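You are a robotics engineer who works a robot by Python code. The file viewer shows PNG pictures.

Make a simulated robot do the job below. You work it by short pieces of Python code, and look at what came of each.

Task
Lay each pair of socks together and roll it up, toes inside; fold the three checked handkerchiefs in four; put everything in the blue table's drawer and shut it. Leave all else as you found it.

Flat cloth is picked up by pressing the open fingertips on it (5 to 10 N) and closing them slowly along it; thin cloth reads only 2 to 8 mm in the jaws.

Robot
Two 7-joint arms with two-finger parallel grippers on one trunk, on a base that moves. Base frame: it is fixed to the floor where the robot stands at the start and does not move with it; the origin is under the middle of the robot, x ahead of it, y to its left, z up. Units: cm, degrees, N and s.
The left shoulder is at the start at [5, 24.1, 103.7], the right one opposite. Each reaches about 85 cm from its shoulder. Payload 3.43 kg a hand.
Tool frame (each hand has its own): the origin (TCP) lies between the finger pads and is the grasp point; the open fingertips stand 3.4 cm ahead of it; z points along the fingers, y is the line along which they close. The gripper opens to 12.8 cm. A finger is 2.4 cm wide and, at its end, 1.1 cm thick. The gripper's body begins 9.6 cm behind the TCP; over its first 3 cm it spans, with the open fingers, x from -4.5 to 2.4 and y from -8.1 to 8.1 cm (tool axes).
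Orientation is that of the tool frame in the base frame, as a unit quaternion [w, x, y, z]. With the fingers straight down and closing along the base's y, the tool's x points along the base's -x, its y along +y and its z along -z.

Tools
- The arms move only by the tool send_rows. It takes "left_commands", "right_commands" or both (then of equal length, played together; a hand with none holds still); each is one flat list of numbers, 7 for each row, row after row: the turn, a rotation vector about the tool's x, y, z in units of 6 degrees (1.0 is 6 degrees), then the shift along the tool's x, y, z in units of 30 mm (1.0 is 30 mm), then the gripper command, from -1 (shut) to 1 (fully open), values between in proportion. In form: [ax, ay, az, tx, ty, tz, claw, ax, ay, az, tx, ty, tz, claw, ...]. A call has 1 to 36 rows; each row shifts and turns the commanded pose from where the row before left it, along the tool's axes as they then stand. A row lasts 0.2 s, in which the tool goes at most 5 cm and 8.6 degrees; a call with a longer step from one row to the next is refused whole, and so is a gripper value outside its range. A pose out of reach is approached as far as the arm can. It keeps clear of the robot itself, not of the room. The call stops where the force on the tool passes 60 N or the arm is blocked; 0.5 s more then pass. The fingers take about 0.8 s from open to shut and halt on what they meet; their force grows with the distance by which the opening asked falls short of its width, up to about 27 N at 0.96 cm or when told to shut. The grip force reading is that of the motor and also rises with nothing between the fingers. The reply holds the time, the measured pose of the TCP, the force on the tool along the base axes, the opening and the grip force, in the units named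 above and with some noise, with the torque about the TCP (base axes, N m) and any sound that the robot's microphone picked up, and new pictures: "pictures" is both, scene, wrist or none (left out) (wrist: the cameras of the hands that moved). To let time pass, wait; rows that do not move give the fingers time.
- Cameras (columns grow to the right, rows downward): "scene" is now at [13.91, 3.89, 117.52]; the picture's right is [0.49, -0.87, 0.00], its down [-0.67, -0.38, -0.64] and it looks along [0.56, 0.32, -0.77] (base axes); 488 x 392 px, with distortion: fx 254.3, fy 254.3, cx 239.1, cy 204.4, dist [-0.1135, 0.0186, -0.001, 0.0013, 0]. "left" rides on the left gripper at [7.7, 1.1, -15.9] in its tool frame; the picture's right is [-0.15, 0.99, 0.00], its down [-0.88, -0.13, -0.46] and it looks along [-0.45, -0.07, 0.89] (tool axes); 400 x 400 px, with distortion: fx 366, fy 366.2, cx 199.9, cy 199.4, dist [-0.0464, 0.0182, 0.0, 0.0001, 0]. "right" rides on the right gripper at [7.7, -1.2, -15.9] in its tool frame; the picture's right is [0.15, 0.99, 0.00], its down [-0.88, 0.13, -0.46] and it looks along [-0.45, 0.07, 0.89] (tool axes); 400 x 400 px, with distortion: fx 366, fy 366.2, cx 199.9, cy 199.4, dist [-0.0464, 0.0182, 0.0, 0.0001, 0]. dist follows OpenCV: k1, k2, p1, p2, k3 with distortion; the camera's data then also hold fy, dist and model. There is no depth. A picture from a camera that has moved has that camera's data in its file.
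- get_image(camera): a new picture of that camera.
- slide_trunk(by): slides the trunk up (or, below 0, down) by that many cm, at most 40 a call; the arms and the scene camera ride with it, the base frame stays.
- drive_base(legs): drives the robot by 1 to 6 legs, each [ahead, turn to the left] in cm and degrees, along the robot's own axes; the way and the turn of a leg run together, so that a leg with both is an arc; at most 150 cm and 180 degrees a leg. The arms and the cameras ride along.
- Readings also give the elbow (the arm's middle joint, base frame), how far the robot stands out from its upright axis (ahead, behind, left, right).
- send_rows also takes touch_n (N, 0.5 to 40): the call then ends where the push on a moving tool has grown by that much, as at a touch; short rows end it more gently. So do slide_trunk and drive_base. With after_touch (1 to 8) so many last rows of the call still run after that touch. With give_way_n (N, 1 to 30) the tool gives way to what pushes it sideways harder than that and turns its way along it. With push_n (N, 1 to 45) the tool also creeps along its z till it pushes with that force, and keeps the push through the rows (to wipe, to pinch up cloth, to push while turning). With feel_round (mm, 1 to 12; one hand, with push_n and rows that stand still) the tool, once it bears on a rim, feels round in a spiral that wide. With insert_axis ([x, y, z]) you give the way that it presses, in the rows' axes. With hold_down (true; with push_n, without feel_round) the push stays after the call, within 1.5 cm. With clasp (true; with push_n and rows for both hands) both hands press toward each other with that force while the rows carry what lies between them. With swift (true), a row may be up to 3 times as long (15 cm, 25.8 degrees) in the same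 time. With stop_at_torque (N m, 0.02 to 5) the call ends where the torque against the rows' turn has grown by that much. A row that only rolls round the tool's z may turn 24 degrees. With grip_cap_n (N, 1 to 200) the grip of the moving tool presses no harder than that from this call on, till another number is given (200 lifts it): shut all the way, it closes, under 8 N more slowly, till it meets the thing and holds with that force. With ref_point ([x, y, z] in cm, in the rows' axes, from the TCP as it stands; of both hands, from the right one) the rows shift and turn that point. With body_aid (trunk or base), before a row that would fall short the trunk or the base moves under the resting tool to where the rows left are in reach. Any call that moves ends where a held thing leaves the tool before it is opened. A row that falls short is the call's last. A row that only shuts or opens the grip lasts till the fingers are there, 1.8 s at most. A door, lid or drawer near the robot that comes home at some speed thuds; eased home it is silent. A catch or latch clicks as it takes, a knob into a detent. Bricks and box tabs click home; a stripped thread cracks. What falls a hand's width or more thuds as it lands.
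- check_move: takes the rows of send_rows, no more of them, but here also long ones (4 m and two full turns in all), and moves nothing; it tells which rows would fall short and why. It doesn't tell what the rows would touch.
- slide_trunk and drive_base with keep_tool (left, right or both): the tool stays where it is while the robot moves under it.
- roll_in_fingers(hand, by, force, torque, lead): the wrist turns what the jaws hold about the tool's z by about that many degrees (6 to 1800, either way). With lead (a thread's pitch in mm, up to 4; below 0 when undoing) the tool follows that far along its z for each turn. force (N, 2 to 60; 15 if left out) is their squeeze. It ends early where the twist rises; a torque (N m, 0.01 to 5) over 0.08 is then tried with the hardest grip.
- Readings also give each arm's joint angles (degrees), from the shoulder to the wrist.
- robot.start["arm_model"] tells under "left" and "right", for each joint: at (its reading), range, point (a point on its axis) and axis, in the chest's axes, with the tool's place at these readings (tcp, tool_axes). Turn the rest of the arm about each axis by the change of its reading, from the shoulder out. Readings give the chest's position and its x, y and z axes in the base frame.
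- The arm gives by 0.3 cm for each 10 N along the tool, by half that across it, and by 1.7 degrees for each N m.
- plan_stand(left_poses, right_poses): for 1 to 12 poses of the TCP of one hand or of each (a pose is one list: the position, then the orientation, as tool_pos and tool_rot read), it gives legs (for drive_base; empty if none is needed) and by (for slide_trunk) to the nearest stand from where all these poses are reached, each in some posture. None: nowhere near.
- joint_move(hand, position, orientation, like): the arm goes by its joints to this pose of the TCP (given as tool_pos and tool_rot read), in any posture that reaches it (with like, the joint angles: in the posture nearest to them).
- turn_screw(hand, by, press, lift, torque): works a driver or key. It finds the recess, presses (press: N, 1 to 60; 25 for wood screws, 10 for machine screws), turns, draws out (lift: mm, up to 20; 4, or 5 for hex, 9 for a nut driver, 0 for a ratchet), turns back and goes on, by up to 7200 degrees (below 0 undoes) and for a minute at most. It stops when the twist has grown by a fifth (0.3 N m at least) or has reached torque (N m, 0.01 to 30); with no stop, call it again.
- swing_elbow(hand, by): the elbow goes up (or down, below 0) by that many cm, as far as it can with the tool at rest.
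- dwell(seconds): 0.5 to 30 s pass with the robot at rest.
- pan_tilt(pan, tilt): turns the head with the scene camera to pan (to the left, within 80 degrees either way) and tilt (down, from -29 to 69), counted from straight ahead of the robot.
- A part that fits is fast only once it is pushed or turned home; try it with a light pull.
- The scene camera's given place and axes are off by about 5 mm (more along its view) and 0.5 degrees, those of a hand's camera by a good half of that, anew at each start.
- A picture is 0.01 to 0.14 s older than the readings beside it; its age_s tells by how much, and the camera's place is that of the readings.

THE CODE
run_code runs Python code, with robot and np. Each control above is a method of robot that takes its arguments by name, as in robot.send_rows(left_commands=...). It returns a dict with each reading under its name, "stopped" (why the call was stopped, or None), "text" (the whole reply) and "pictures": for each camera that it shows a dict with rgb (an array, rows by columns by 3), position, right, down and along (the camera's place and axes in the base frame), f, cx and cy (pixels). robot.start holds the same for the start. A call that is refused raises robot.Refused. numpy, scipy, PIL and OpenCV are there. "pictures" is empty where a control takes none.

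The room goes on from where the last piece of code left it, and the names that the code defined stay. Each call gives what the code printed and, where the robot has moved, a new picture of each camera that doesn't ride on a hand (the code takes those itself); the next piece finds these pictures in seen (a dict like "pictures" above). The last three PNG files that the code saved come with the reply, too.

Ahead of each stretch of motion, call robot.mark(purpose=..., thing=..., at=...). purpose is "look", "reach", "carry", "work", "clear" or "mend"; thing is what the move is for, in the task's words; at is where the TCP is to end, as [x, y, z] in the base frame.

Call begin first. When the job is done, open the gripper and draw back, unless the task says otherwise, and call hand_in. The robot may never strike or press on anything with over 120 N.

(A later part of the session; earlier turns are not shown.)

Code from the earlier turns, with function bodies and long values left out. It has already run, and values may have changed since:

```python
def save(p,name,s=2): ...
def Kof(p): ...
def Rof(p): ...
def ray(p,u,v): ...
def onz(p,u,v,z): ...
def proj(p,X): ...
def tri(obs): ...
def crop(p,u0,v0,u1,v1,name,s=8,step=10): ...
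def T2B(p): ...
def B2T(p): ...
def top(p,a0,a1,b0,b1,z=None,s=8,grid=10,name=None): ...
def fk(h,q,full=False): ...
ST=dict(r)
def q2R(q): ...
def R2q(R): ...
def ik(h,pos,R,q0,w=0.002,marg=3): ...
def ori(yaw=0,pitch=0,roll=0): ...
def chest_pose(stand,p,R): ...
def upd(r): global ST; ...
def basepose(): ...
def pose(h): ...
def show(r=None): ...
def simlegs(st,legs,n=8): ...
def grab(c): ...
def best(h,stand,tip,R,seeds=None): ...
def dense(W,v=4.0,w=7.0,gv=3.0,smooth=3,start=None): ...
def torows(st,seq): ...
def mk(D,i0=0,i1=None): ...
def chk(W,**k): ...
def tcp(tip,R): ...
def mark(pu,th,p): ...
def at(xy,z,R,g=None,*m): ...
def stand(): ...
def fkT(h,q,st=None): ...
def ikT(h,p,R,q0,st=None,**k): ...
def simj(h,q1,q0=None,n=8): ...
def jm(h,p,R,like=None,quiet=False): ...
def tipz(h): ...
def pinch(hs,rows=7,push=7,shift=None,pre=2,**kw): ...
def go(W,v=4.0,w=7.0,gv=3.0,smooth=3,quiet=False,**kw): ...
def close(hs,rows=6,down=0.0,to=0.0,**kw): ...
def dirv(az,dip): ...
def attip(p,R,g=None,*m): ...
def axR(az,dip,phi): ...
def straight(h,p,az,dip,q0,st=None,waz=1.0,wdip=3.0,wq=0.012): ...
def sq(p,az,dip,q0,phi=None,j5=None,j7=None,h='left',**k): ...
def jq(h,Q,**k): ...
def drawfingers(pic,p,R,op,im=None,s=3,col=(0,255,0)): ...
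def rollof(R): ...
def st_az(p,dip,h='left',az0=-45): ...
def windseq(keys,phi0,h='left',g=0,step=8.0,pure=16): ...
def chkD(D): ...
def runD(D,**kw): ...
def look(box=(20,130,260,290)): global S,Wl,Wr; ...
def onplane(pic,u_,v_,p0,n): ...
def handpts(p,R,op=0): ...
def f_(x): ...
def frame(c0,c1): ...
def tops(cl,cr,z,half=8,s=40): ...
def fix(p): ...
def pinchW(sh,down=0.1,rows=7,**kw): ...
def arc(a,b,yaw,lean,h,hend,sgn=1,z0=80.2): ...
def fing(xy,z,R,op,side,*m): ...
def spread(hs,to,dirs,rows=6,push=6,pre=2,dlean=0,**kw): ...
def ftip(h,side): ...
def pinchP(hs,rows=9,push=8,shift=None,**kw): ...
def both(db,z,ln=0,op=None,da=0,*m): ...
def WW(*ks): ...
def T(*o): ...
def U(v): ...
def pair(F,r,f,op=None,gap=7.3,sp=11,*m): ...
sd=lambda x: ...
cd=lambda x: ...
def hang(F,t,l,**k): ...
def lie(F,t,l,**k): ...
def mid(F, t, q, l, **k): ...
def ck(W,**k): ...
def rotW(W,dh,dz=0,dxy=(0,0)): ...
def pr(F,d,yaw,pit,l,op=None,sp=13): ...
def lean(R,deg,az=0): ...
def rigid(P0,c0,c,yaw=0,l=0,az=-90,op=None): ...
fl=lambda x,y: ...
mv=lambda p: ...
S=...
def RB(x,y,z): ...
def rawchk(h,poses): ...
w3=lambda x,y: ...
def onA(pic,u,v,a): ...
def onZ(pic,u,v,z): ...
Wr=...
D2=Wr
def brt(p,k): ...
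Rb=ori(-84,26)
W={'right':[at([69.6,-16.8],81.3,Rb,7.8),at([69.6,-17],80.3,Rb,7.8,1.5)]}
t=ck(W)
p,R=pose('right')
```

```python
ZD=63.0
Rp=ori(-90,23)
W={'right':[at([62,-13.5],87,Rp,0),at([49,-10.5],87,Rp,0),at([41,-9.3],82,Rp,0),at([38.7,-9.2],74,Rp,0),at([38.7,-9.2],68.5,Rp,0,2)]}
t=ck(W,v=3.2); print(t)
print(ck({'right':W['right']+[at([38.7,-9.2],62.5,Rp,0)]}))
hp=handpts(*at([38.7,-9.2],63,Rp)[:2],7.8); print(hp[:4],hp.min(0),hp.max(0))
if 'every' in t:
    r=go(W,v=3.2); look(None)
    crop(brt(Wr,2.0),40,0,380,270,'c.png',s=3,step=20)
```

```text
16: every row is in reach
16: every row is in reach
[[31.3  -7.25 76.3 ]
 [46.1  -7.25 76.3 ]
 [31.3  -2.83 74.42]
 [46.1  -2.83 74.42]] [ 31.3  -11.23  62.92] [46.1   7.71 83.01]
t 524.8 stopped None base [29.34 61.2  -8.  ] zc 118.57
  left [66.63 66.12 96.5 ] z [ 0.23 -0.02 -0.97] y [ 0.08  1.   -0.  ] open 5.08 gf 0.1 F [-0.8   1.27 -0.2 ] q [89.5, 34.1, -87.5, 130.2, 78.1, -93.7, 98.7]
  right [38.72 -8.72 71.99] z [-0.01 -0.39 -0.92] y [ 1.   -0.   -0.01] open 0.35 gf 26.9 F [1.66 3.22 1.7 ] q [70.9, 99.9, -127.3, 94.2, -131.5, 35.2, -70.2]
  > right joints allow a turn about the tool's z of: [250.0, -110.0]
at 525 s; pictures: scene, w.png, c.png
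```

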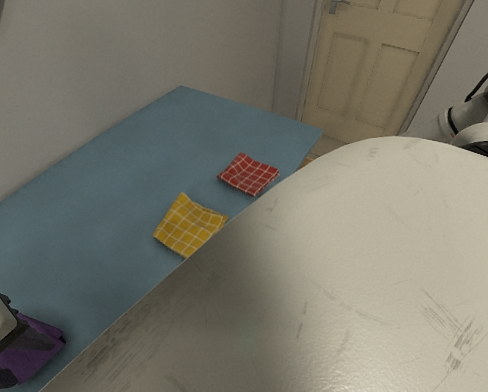

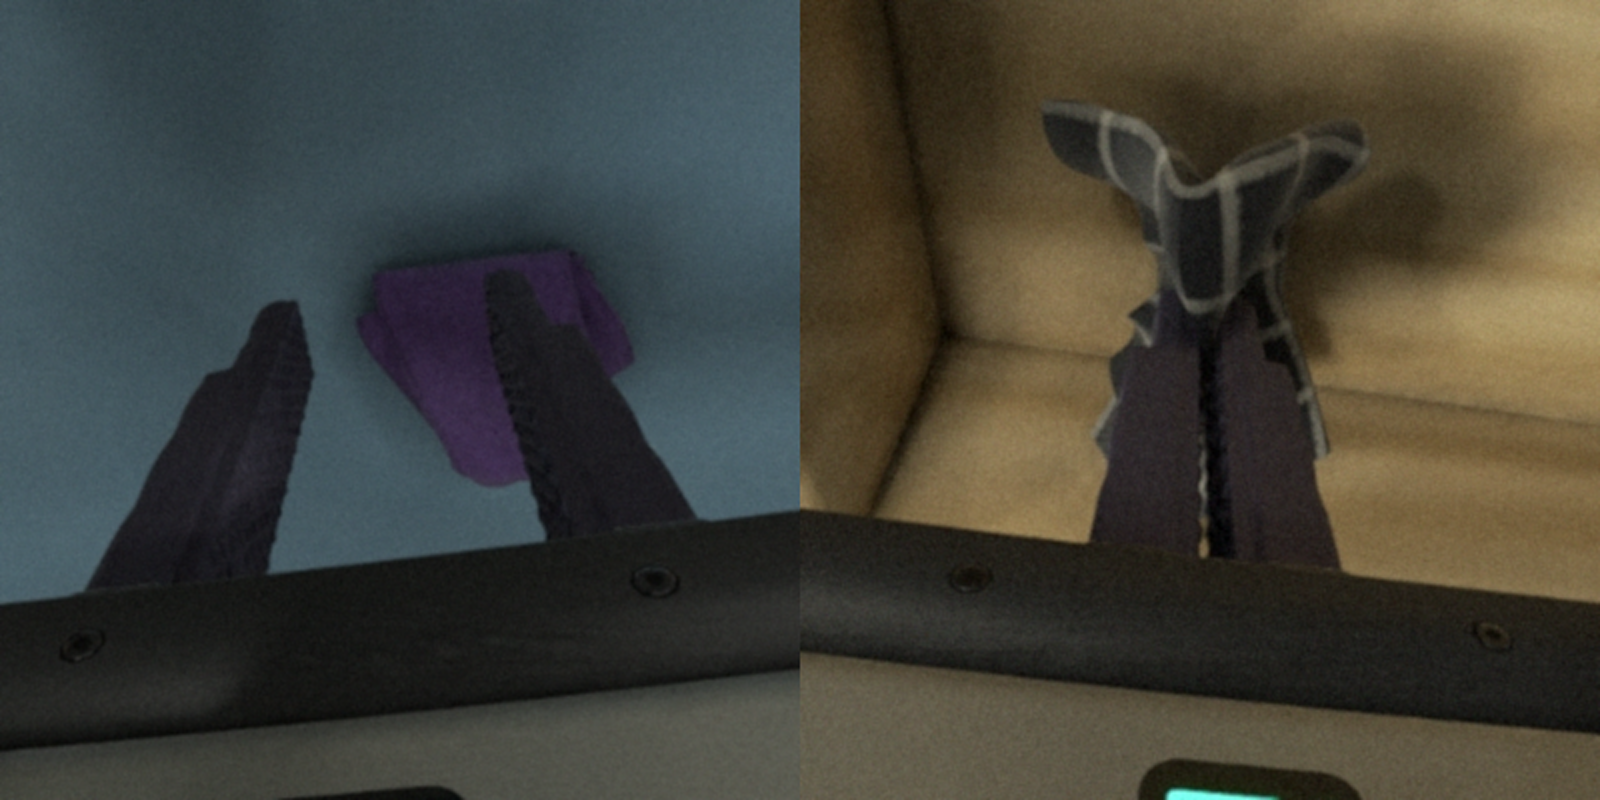

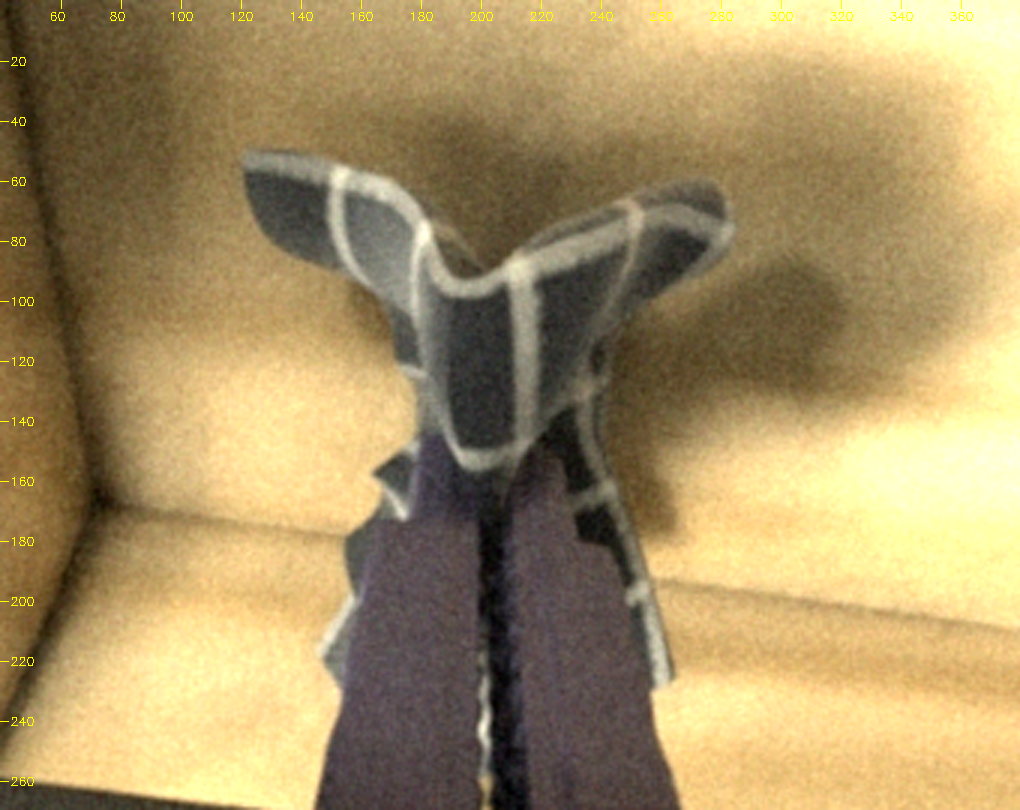

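```python
D3=Wr; print(B2T(D3['position']))
for z in (62,63,64,65,66):
    print(z,'D2',onZ(D2,115,227,z)[1],onZ(D2,275,246,z)[1],'D3',onZ(D3,120,173.5,z)[1],onZ(D3,330,203,z)[1],'corner',onZ(D3,72,167,z),'front',onZ(D3,46,20,z)[0],onZ(D2,52,180,z)[0])
```

```text
[37.59  4.59 83.64]
62 D2 -19.19 -19.06 D3 -19.06 -19.15 corner [ 28.29 -19.06  62.  ] front 28.34 28.21
63 D2 -18.5 -18.37 D3 -17.97 -18.06 corner [ 28.72 -17.97  63.  ] front 28.77 28.59
64 D2 -17.8 -17.67 D3 -16.87 -16.96 corner [ 29.15 -16.87  64.  ] front 29.2 28.97
65 D2 -17.1 -16.98 D3 -15.78 -15.86 corner [ 29.58 -15.78  65.  ] front 29.63 29.36
66 D2 -16.4 -16.28 D3 -14.69 -14.76 corner [ 30.01 -14.69  66.  ] front 30.05 29.74
at 525 s; pictures: none, as the robot has not moved
```

```python
ZD=62.1
Rp=ori(-90,27)
W={'right':[at([38.5,-9.4],64.8,Rp,0)]}
r=go(W,v=1.0); look(None)
crop(brt(Wr,2.0),40,0,380,270,'c.png',s=3,step=20)
```

```text
t 526.4 stopped None base [29.34 61.2  -8.  ] zc 118.76
  left [66.63 66.12 96.5 ] z [ 0.23 -0.02 -0.97] y [ 0.08  1.   -0.  ] open 5.08 gf 0.1 F [-0.63  1.42  0.2 ] q [89.3, 34.1, -87.7, 130.2, 77.8, -93.5, 98.8]
  right [38.59 -8.73 68.29] z [ 0.   -0.45 -0.89] y [ 1.   -0.    0.01] open 0.35 gf 27.5 F [-0.47  0.18  1.5 ] q [63.3, 90.7, -130.9, 89.8, -147.8, 31.3, -45.9]
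  > right joints allow a turn about the tool's z of: [220.0, -120.0]
at 526 s; pictures: scene, w.png, c.png
```

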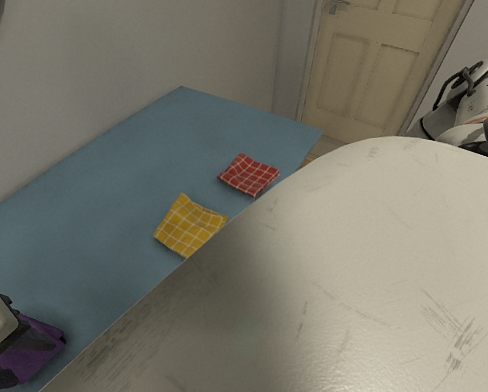

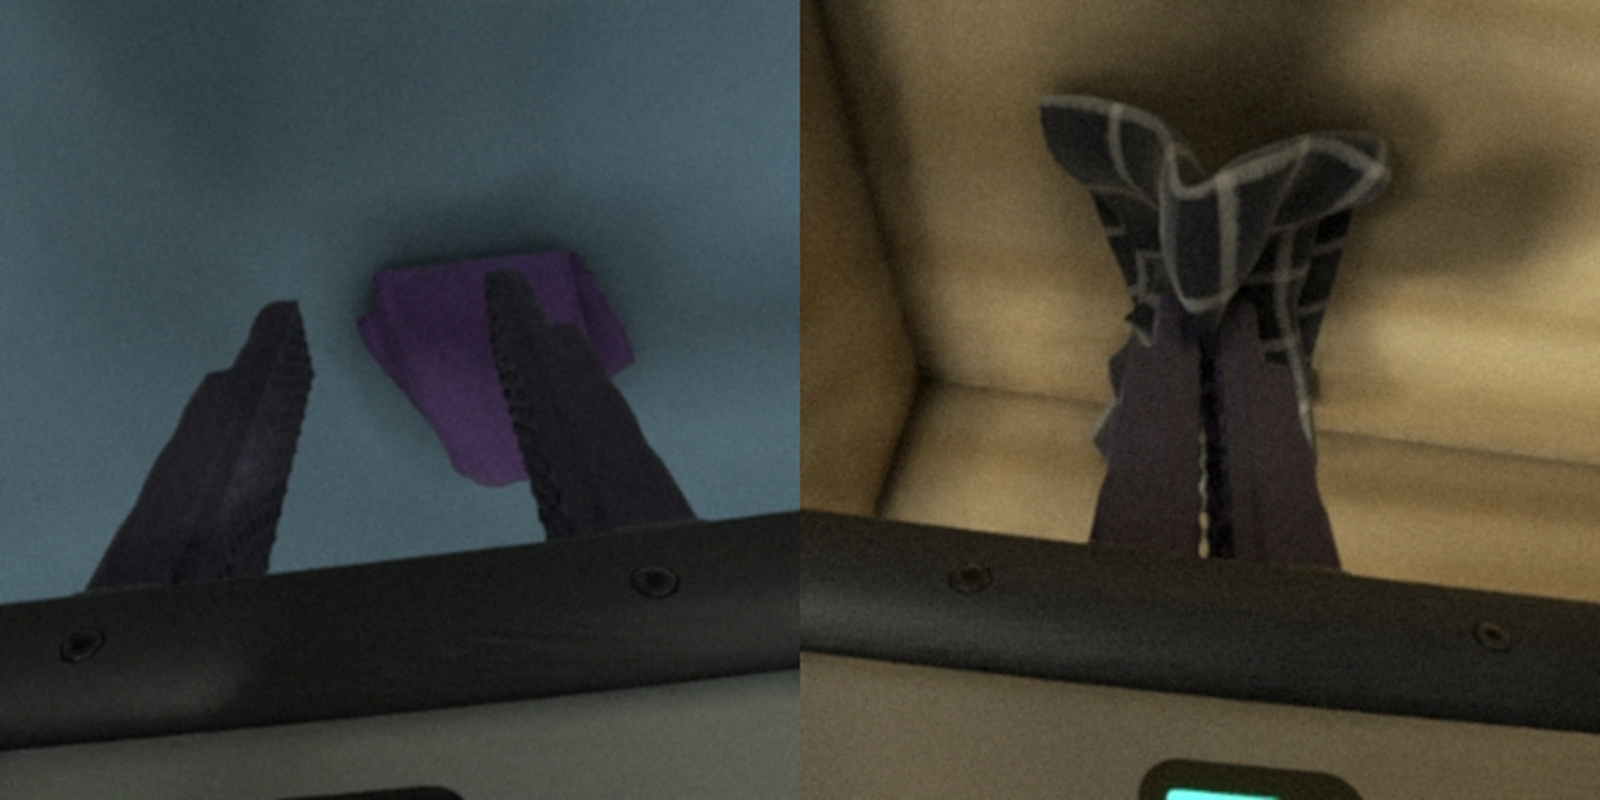

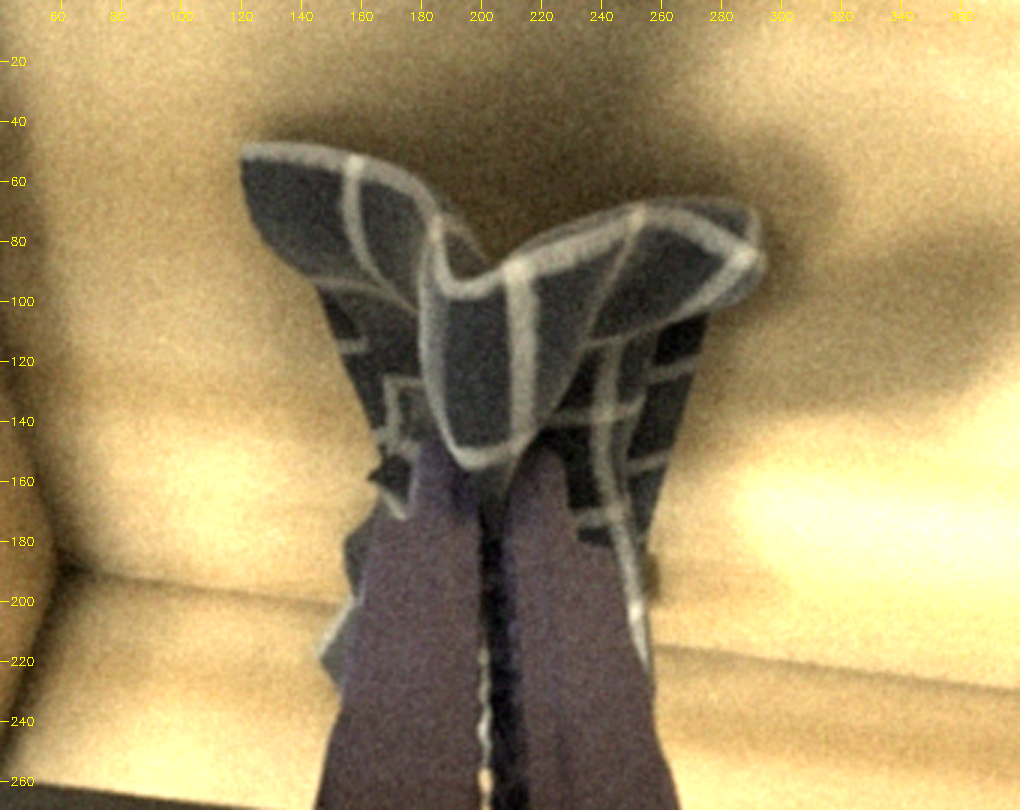

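```python
Rp=ori(-90,25)
W={'right':[at([38.5,-9.4],61.9,Rp,0)]}
t=ck(W,v=0.7); print(t)
if 'every' in t:
    r=go(W,v=0.7,smooth=1,touch_n=5); print(tipz('right')); look(None)
    crop(brt(Wr,2.0),40,0,380,270,'c.png',s=3,step=20)
```

```text
7: every row is in reach
t 528.3 stopped stopped in row 5 (right hand): the force on the tool changed by as much as was asked; the commanded pose now lies on the row's line, as far along as the tool got base [29.34 61.2  -8.  ] zc 118.72
  left [66.63 66.14 96.5 ] z [ 0.22 -0.02 -0.97] y [ 0.08  1.   -0.01] open 5.08 gf 0.0 F [-0.6   1.51 -0.4 ] q [89.4, 34.1, -87.7, 130.2, 77.8, -93.6, 98.8]
  right [38.46 -8.86 65.84] z [ 0.   -0.44 -0.9 ] y [ 1. -0.  0.] open 0.38 gf 26.5 F [-0.22  2.23  2.2 ] q [51.4, 85.9, -123.2, 84.4, -148.0, 27.3, -41.8]
  > right joints allow a turn about the tool's z of: [210.0, -130.0]
  > stopped in row 5 (right hand): the force on the tool changed by as much as was asked; the commanded pose now lies on the row's line, as far along as the tool got
62.343564573539794
at 528 s; pictures: scene, w.png, c.png
```

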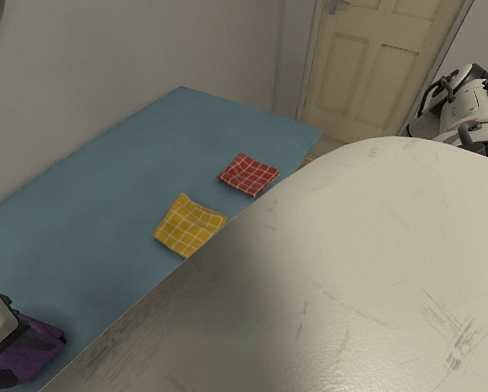

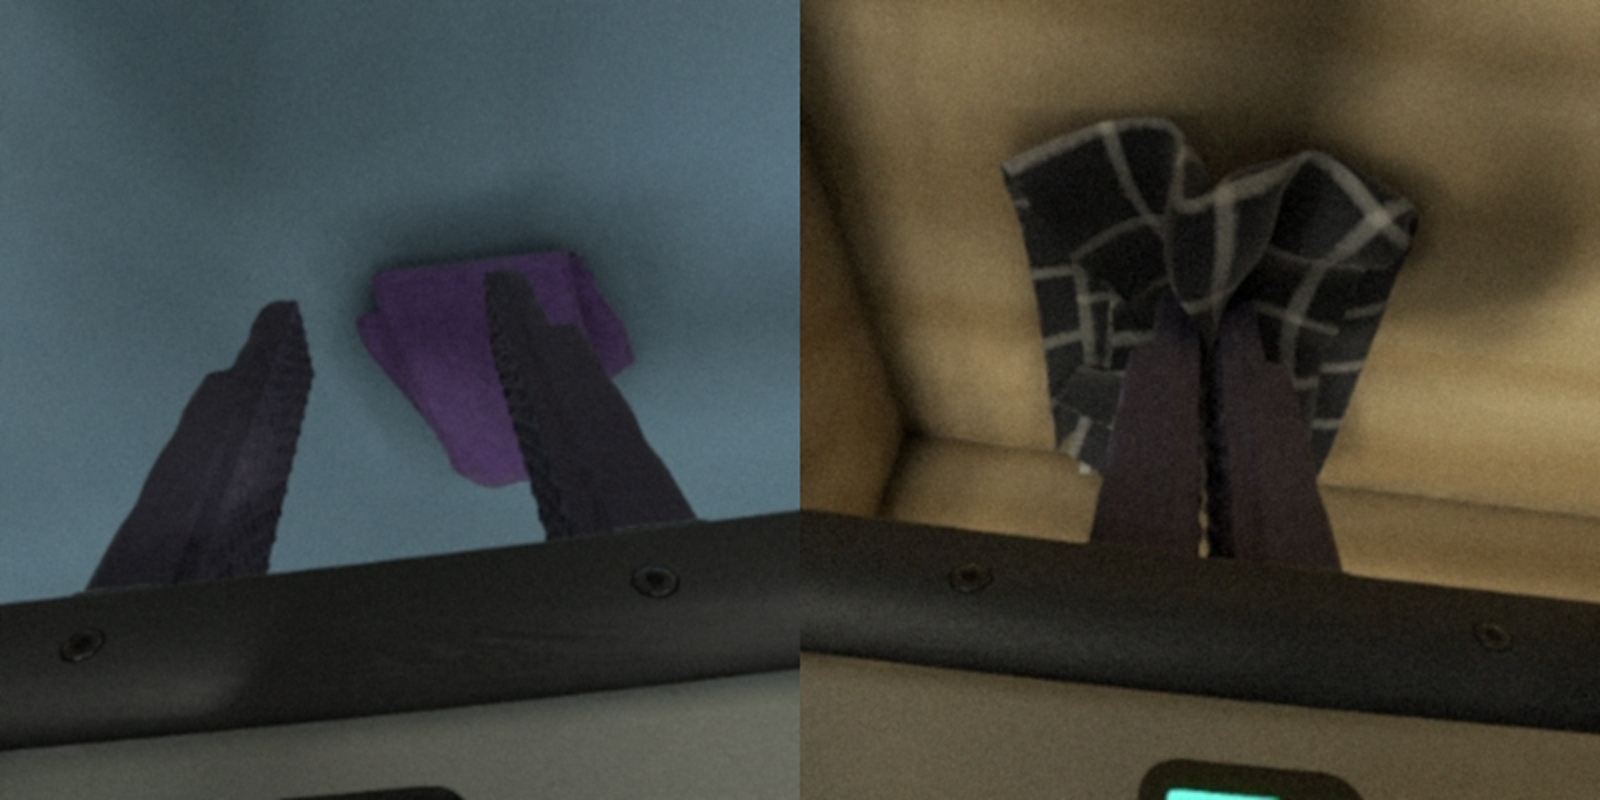

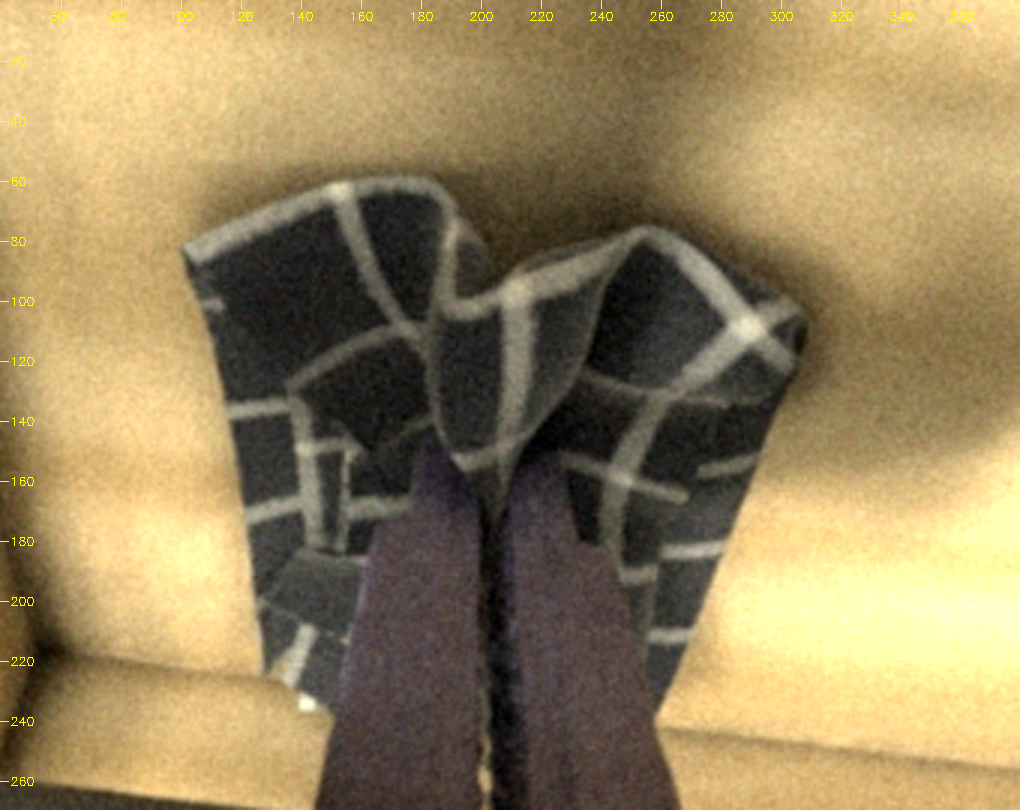

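```python
mark('work','black handkerchief',pose('right')[0]+[0,1,0])
r=spread(['right'],8.0,{'right':np.array([0,0.28])},rows=8,push=6)
print(tipz('right')); look(None)
crop(brt(Wr,2.0),40,0,380,270,'c.png',s=3,step=20)
```

```text
t 530.5 stopped None base [29.34 61.2  -8.  ] zc 118.73
  left [66.63 66.17 96.5 ] z [ 0.22 -0.02 -0.97] y [ 0.08  1.   -0.01] open 5.08 gf 0.1 F [-0.6   1.51 -0.3 ] q [89.4, 34.1, -87.7, 130.2, 77.8, -93.6, 98.8]
  right [38.54 -8.11 65.8 ] z [-0.   -0.43 -0.9 ] y [ 1.  0. -0.] open 8.0 gf 0.1 F [ 2.74 -0.41  6.5 ] q [51.1, 85.9, -122.8, 85.8, -149.1, 28.5, -41.1]
  > right joints allow a turn about the tool's z of: [210.0, -140.0]
right torque [-0.37  0.54  0.01]
62.303086258665004
at 531 s; pictures: scene, w.png, c.png
```

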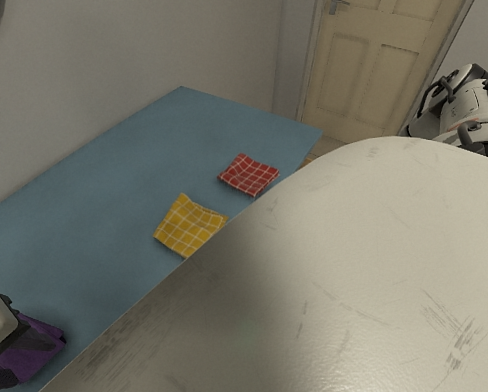

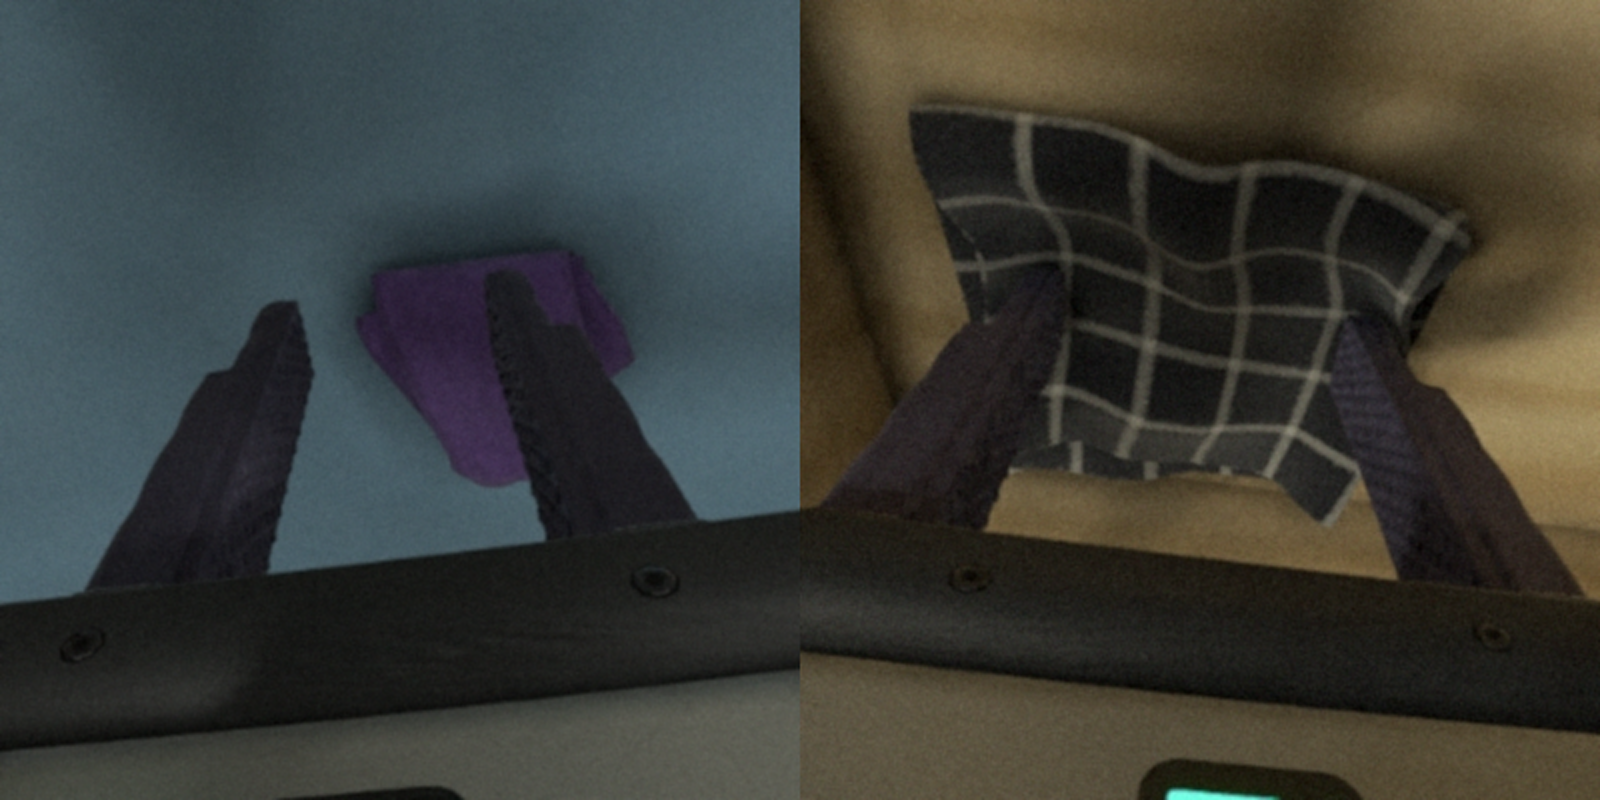

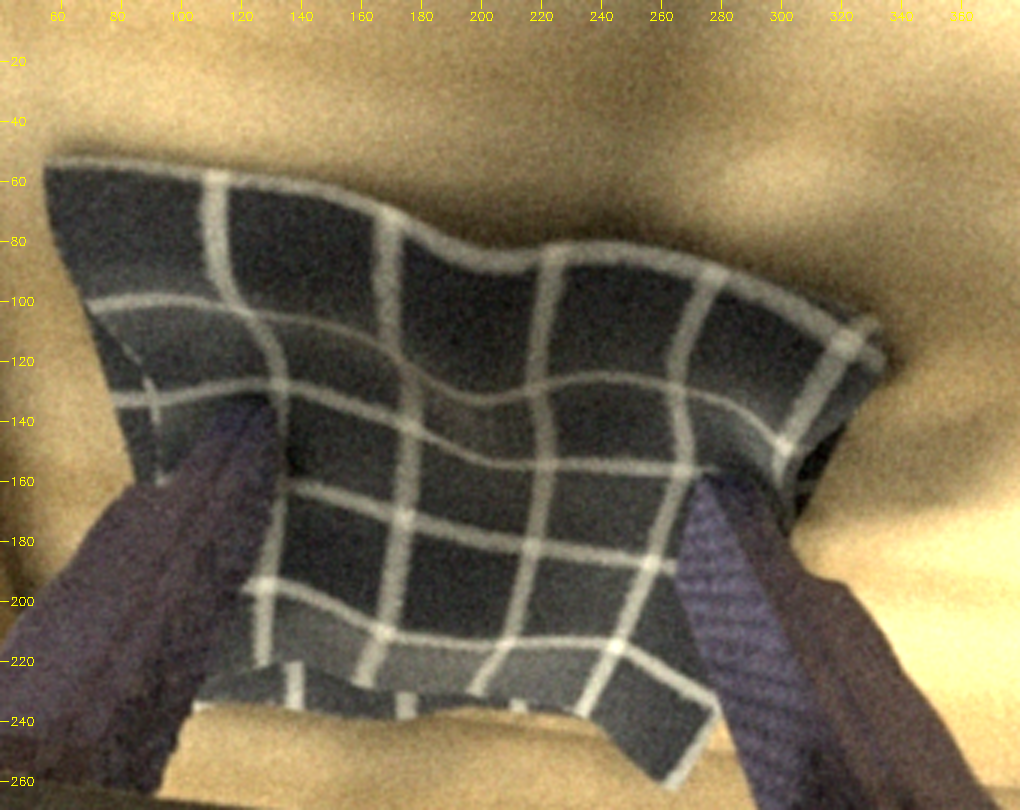

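```python
Rr=ori(-90,8)
W={'right':[at([38.7,-7.5],68,ori(-90,22),8.0,2),at([42,-3],80,ori(-90,12),8.2),at([50,2],86.5,Rr,8.2),at([62,6],87,Rr,8.2),at([67,7],85,Rr,8.2)]}
t=ck(W); print(t)
Wall={'right':W['right']+[at([67,7.5],80,Rr),at([62,7],87,Rr),at([49,7],87,Rr),at([41,7],82,Rr),at([38,7],74,Rr),at([38,7],62,Rr)]}
print(ck(Wall))
if 'every' in t:
    mark('reach','red handkerchief',at([67,7],80.3,Rr)[0])
    r=go(W); look(None)
    top(brt(Wr,1.5),55,81,-6,20,z=80.6,s=30,grid=2,name='t.png')
```

```text
15: every row is in reach
29: every row is in reach
t 534.0 stopped None base [29.34 61.2  -8.  ] zc 118.64
  left [66.62 66.12 96.51] z [ 0.23 -0.02 -0.97] y [ 0.08  1.   -0.  ] open 5.08 gf 0.0 F [-0.68  1.87  0.  ] q [89.5, 34.0, -87.6, 130.2, 78.0, -93.6, 98.7]
  right [66.88  6.55 88.33] z [ 0.   -0.14 -0.99] y [ 1. -0.  0.] open 8.03 gf 0.1 F [-1.14  0.65  0.8 ] q [68.7, 73.8, -76.2, 92.6, -104.0, 85.1, -78.5]
  > right joints allow a turn about the tool's z of: [250.0, -90.0]
at 534 s; pictures: scene, w.png, t.png
```

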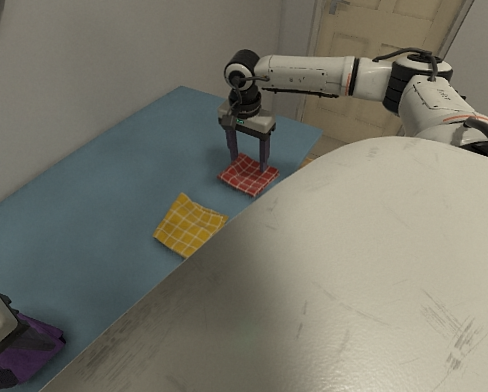

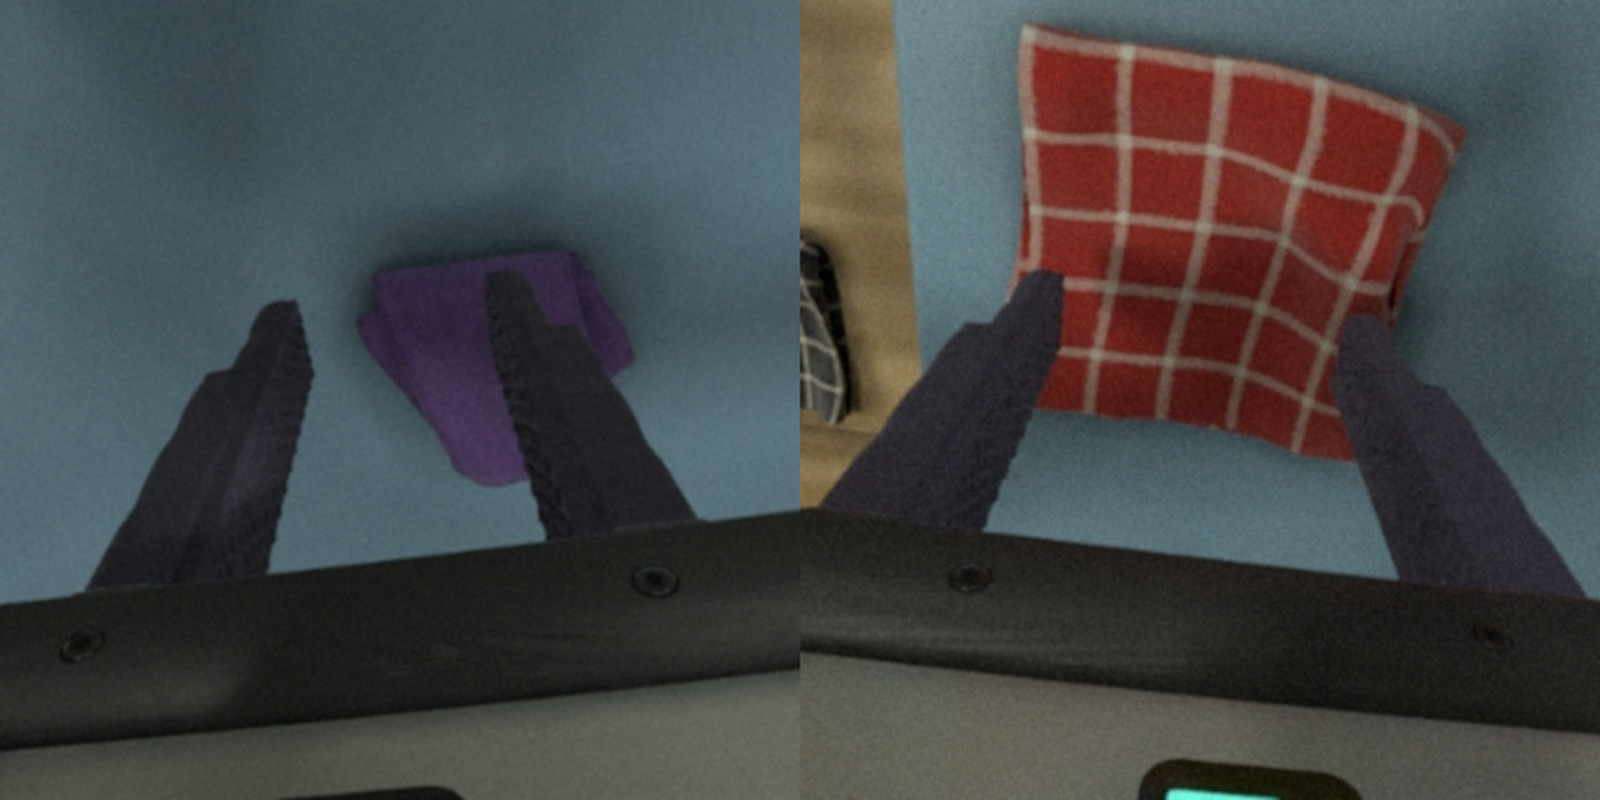

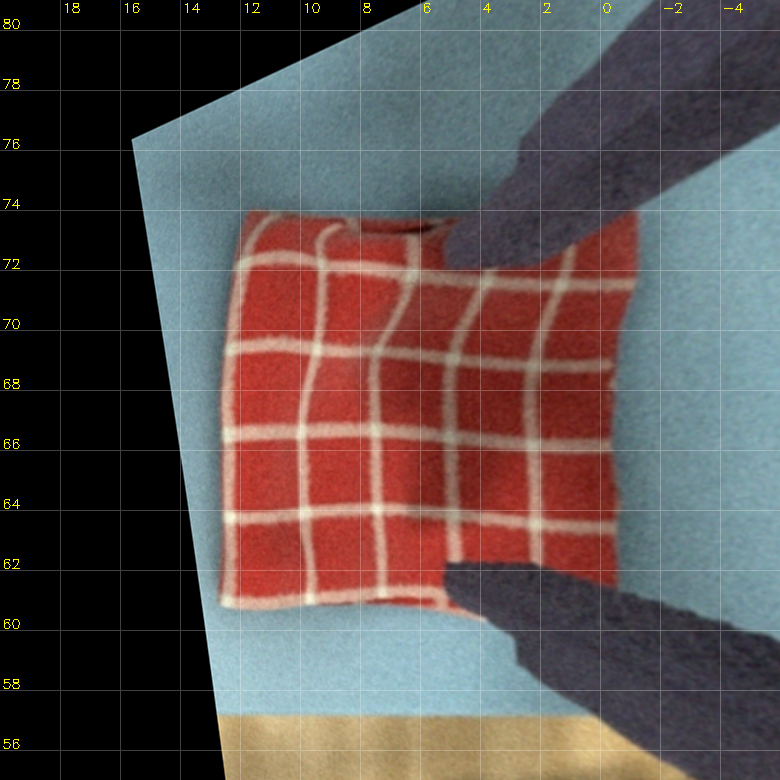

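```python
Rr=ori(-91,4)
W={'right':[at([67.4,7.8],81.3,Rr,8.0),at([67.4,7.8],80.3,Rr,8.0,1.5)]}
t=ck(W); print(t)
if 'every' in t:
    r=go(W,v=3)
    if not r['bad']:
        r=pinchP(['right'],rows=9,push=8,shift={'right':np.array([0,0.95])})
    print(tipz('right'))
    look(None); crop(brt(Wr,1.5),60,20,360,270,'c.png',s=4,step=20)
```

```text
5: every row is in reach
t 535.3 stopped None base [29.34 61.2  -8.  ] zc 118.65
  left [66.63 66.14 96.51] z [ 0.22 -0.02 -0.97] y [ 0.08  1.   -0.01] open 5.08 gf 0.0 F [-0.49  1.79 -0.2 ] q [89.4, 34.1, -87.6, 130.2, 78.0, -93.6, 98.7]
  right [67.38  7.63 83.8 ] z [ 0.   -0.07 -1.  ] y [ 1.   -0.02  0.  ] open 8.03 gf 0.0 F [-1.73  1.63  1.1 ] q [64.0, 71.2, -77.1, 87.9, -101.7, 78.6, -79.2]
  > right joints allow a turn about the tool's z of: [250.0, -90.0]
t 538.2 stopped None base [29.34 61.2  -8.  ] zc 118.64
  left [66.59 66.16 96.52] z [ 0.22 -0.02 -0.97] y [ 0.08  1.   -0.01] open 5.08 gf 0.1 F [-0.75  1.68 -0.2 ] q [89.4, 34.1, -87.6, 130.2, 78.0, -93.6, 98.7]
  right [67.47  8.46 83.7 ] z [ 0.01 -0.07 -1.  ] y [ 1.   -0.02  0.01] open 0.52 gf 13.8 F [-1.54 -1.23  7.3 ] q [63.7, 71.0, -77.1, 89.3, -102.4, 78.4, -77.7]
  > right joints allow a turn about the tool's z of: [250.0, -90.0]
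80.23826099126298
at 538 s; pictures: scene, w.png, c.png
```

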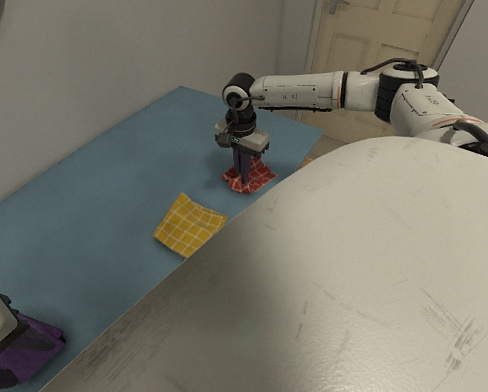

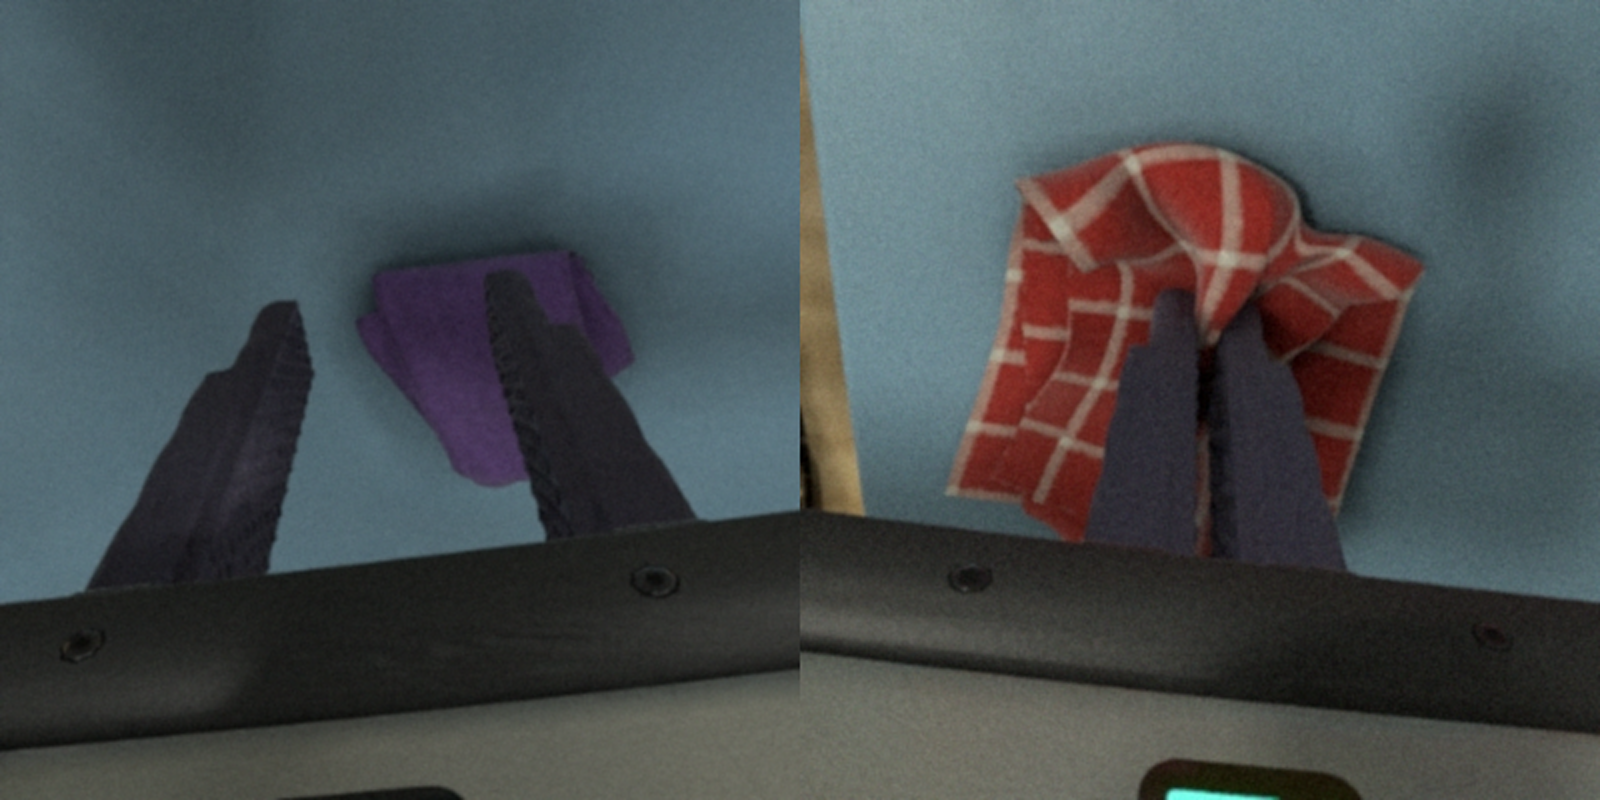

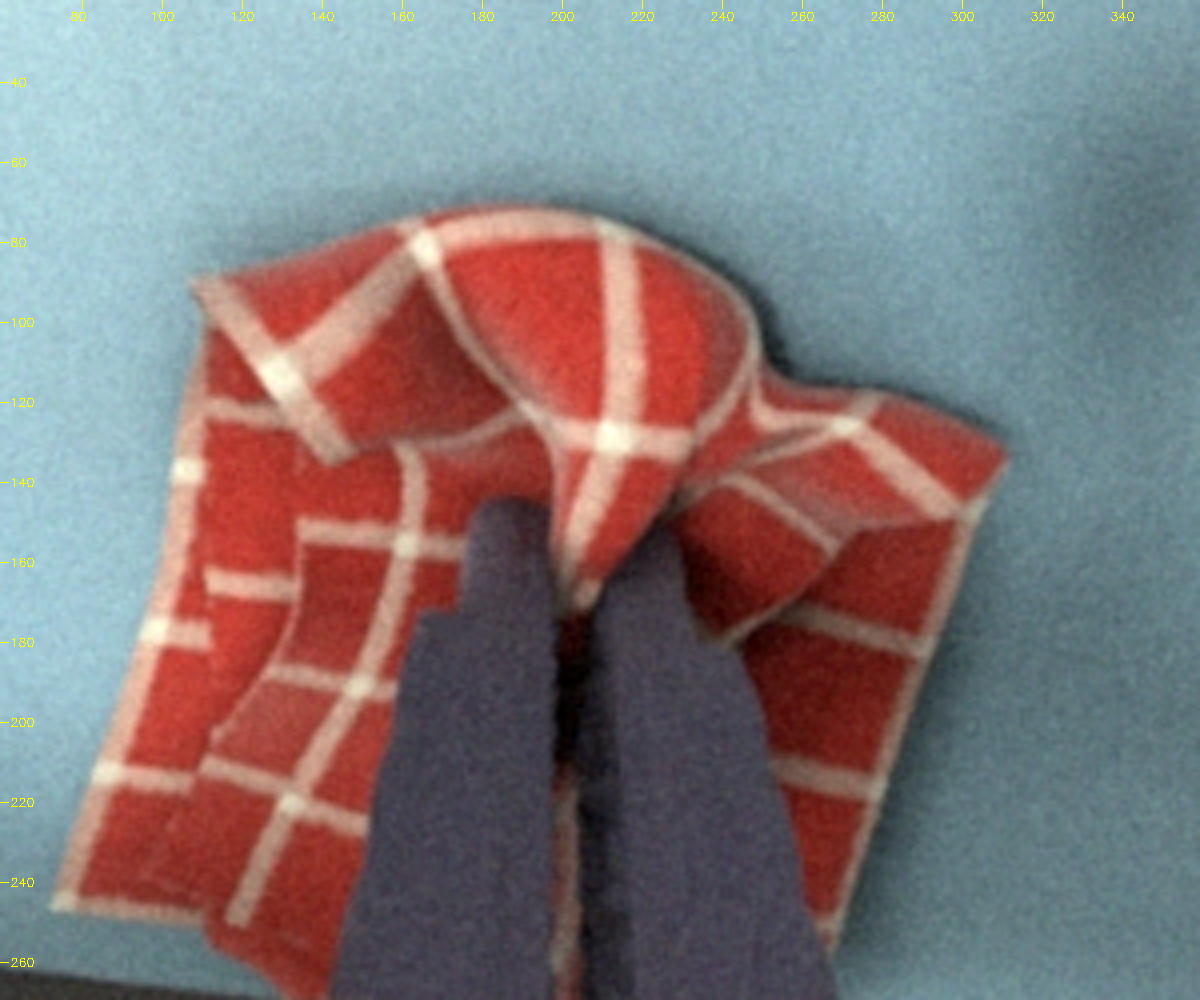

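```python
Wr=grab('right'); S=grab('scene')
top(brt(Wr,1.4),57,77,-3,17,z=80.3,s=44,grid=2,name='t.png')
crop(brt(S,1.6),215,145,285,200,'c2.png',s=14,step=10)
print(ST['right_opening'],ST['right_gripper_force'])
```

```text
0.52 13.8
at 538 s; pictures: t.png, c2.png
```

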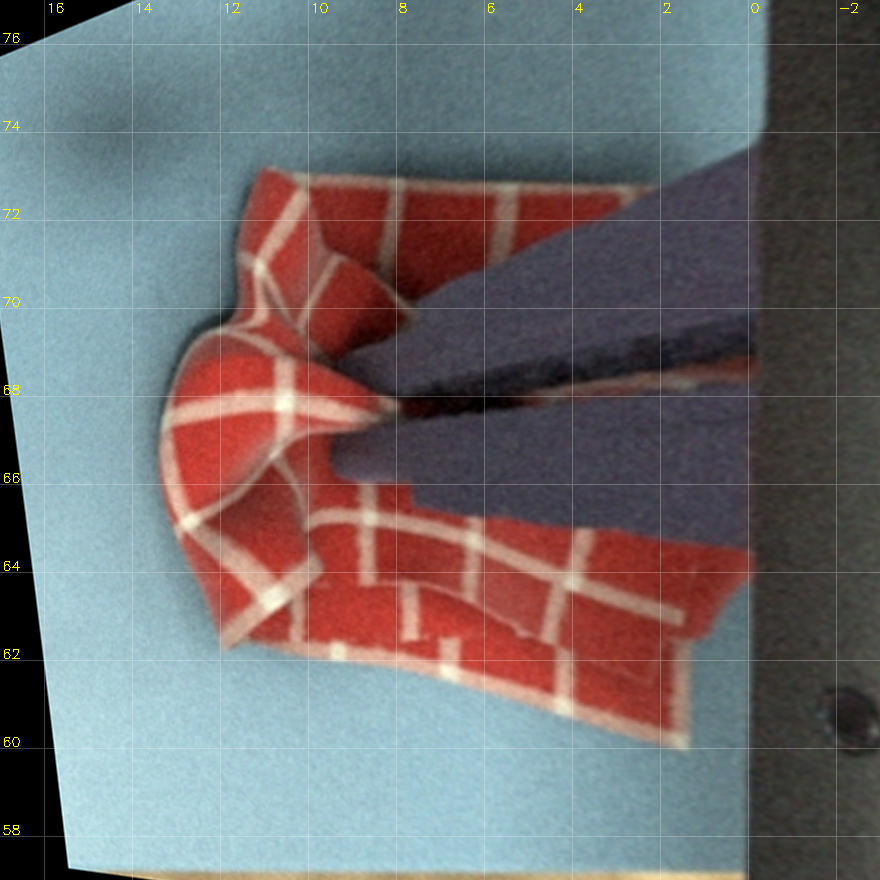

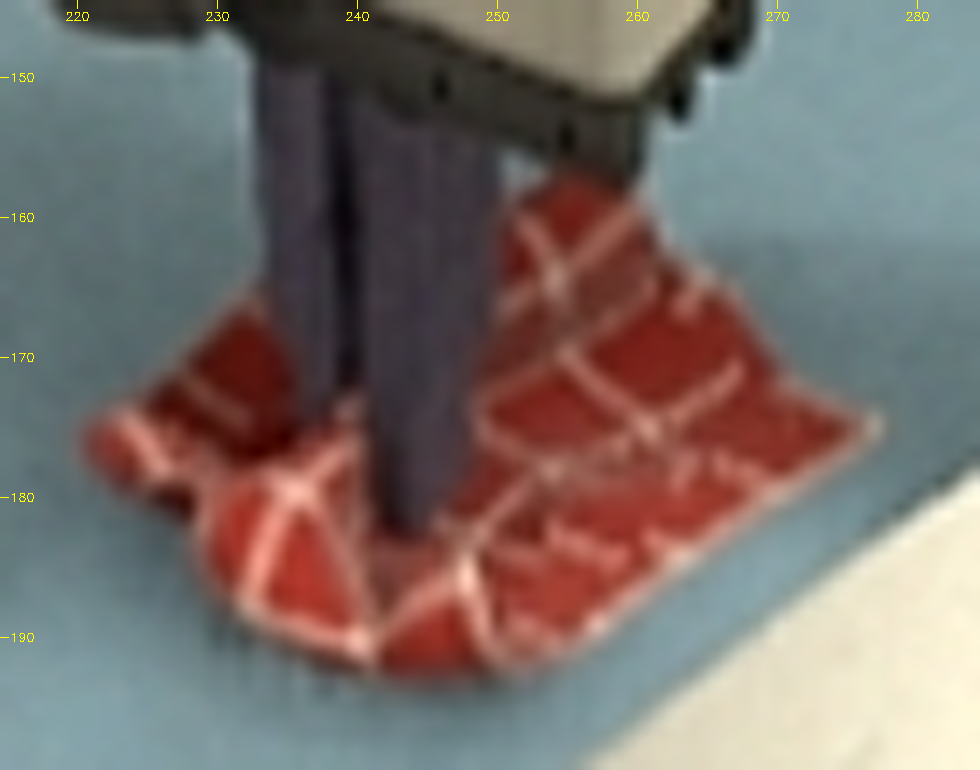

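```python
p,R=pose('right')
mark('carry','red handkerchief',[38,7.5,66])
r=go({'right':[(p+[0,0,0.2],R,0,1.5),(p+[-1.0,0,5.0],R,0)]},v=1.5)
look(None)
crop(brt(Wr,1.5),60,20,360,270,'c.png',s=4,step=20)
crop(brt(S,1.6),215,135,290,200,'c2.png',s=14,step=10)
```

```text
t 540.0 stopped None base [29.34 61.2  -8.  ] zc 118.64
  left [66.63 66.12 96.52] z [ 0.23 -0.02 -0.97] y [ 0.08  1.   -0.  ] open 5.08 gf 0.0 F [-0.76  1.36 -0.2 ] q [89.5, 34.1, -87.6, 130.2, 78.0, -93.6, 98.7]
  right [66.42  8.51 88.33] z [ 0.   -0.06 -1.  ] y [ 1.   -0.02  0.  ] open 0.41 gf 26.9 F [-0.43  0.27 -0.5 ] q [67.1, 74.6, -74.2, 94.0, -99.9, 84.7, -77.6]
  > right joints allow a turn about the tool's z of: [250.0, -90.0]
at 540 s; pictures: scene, w.png, c.png, c2.png
```

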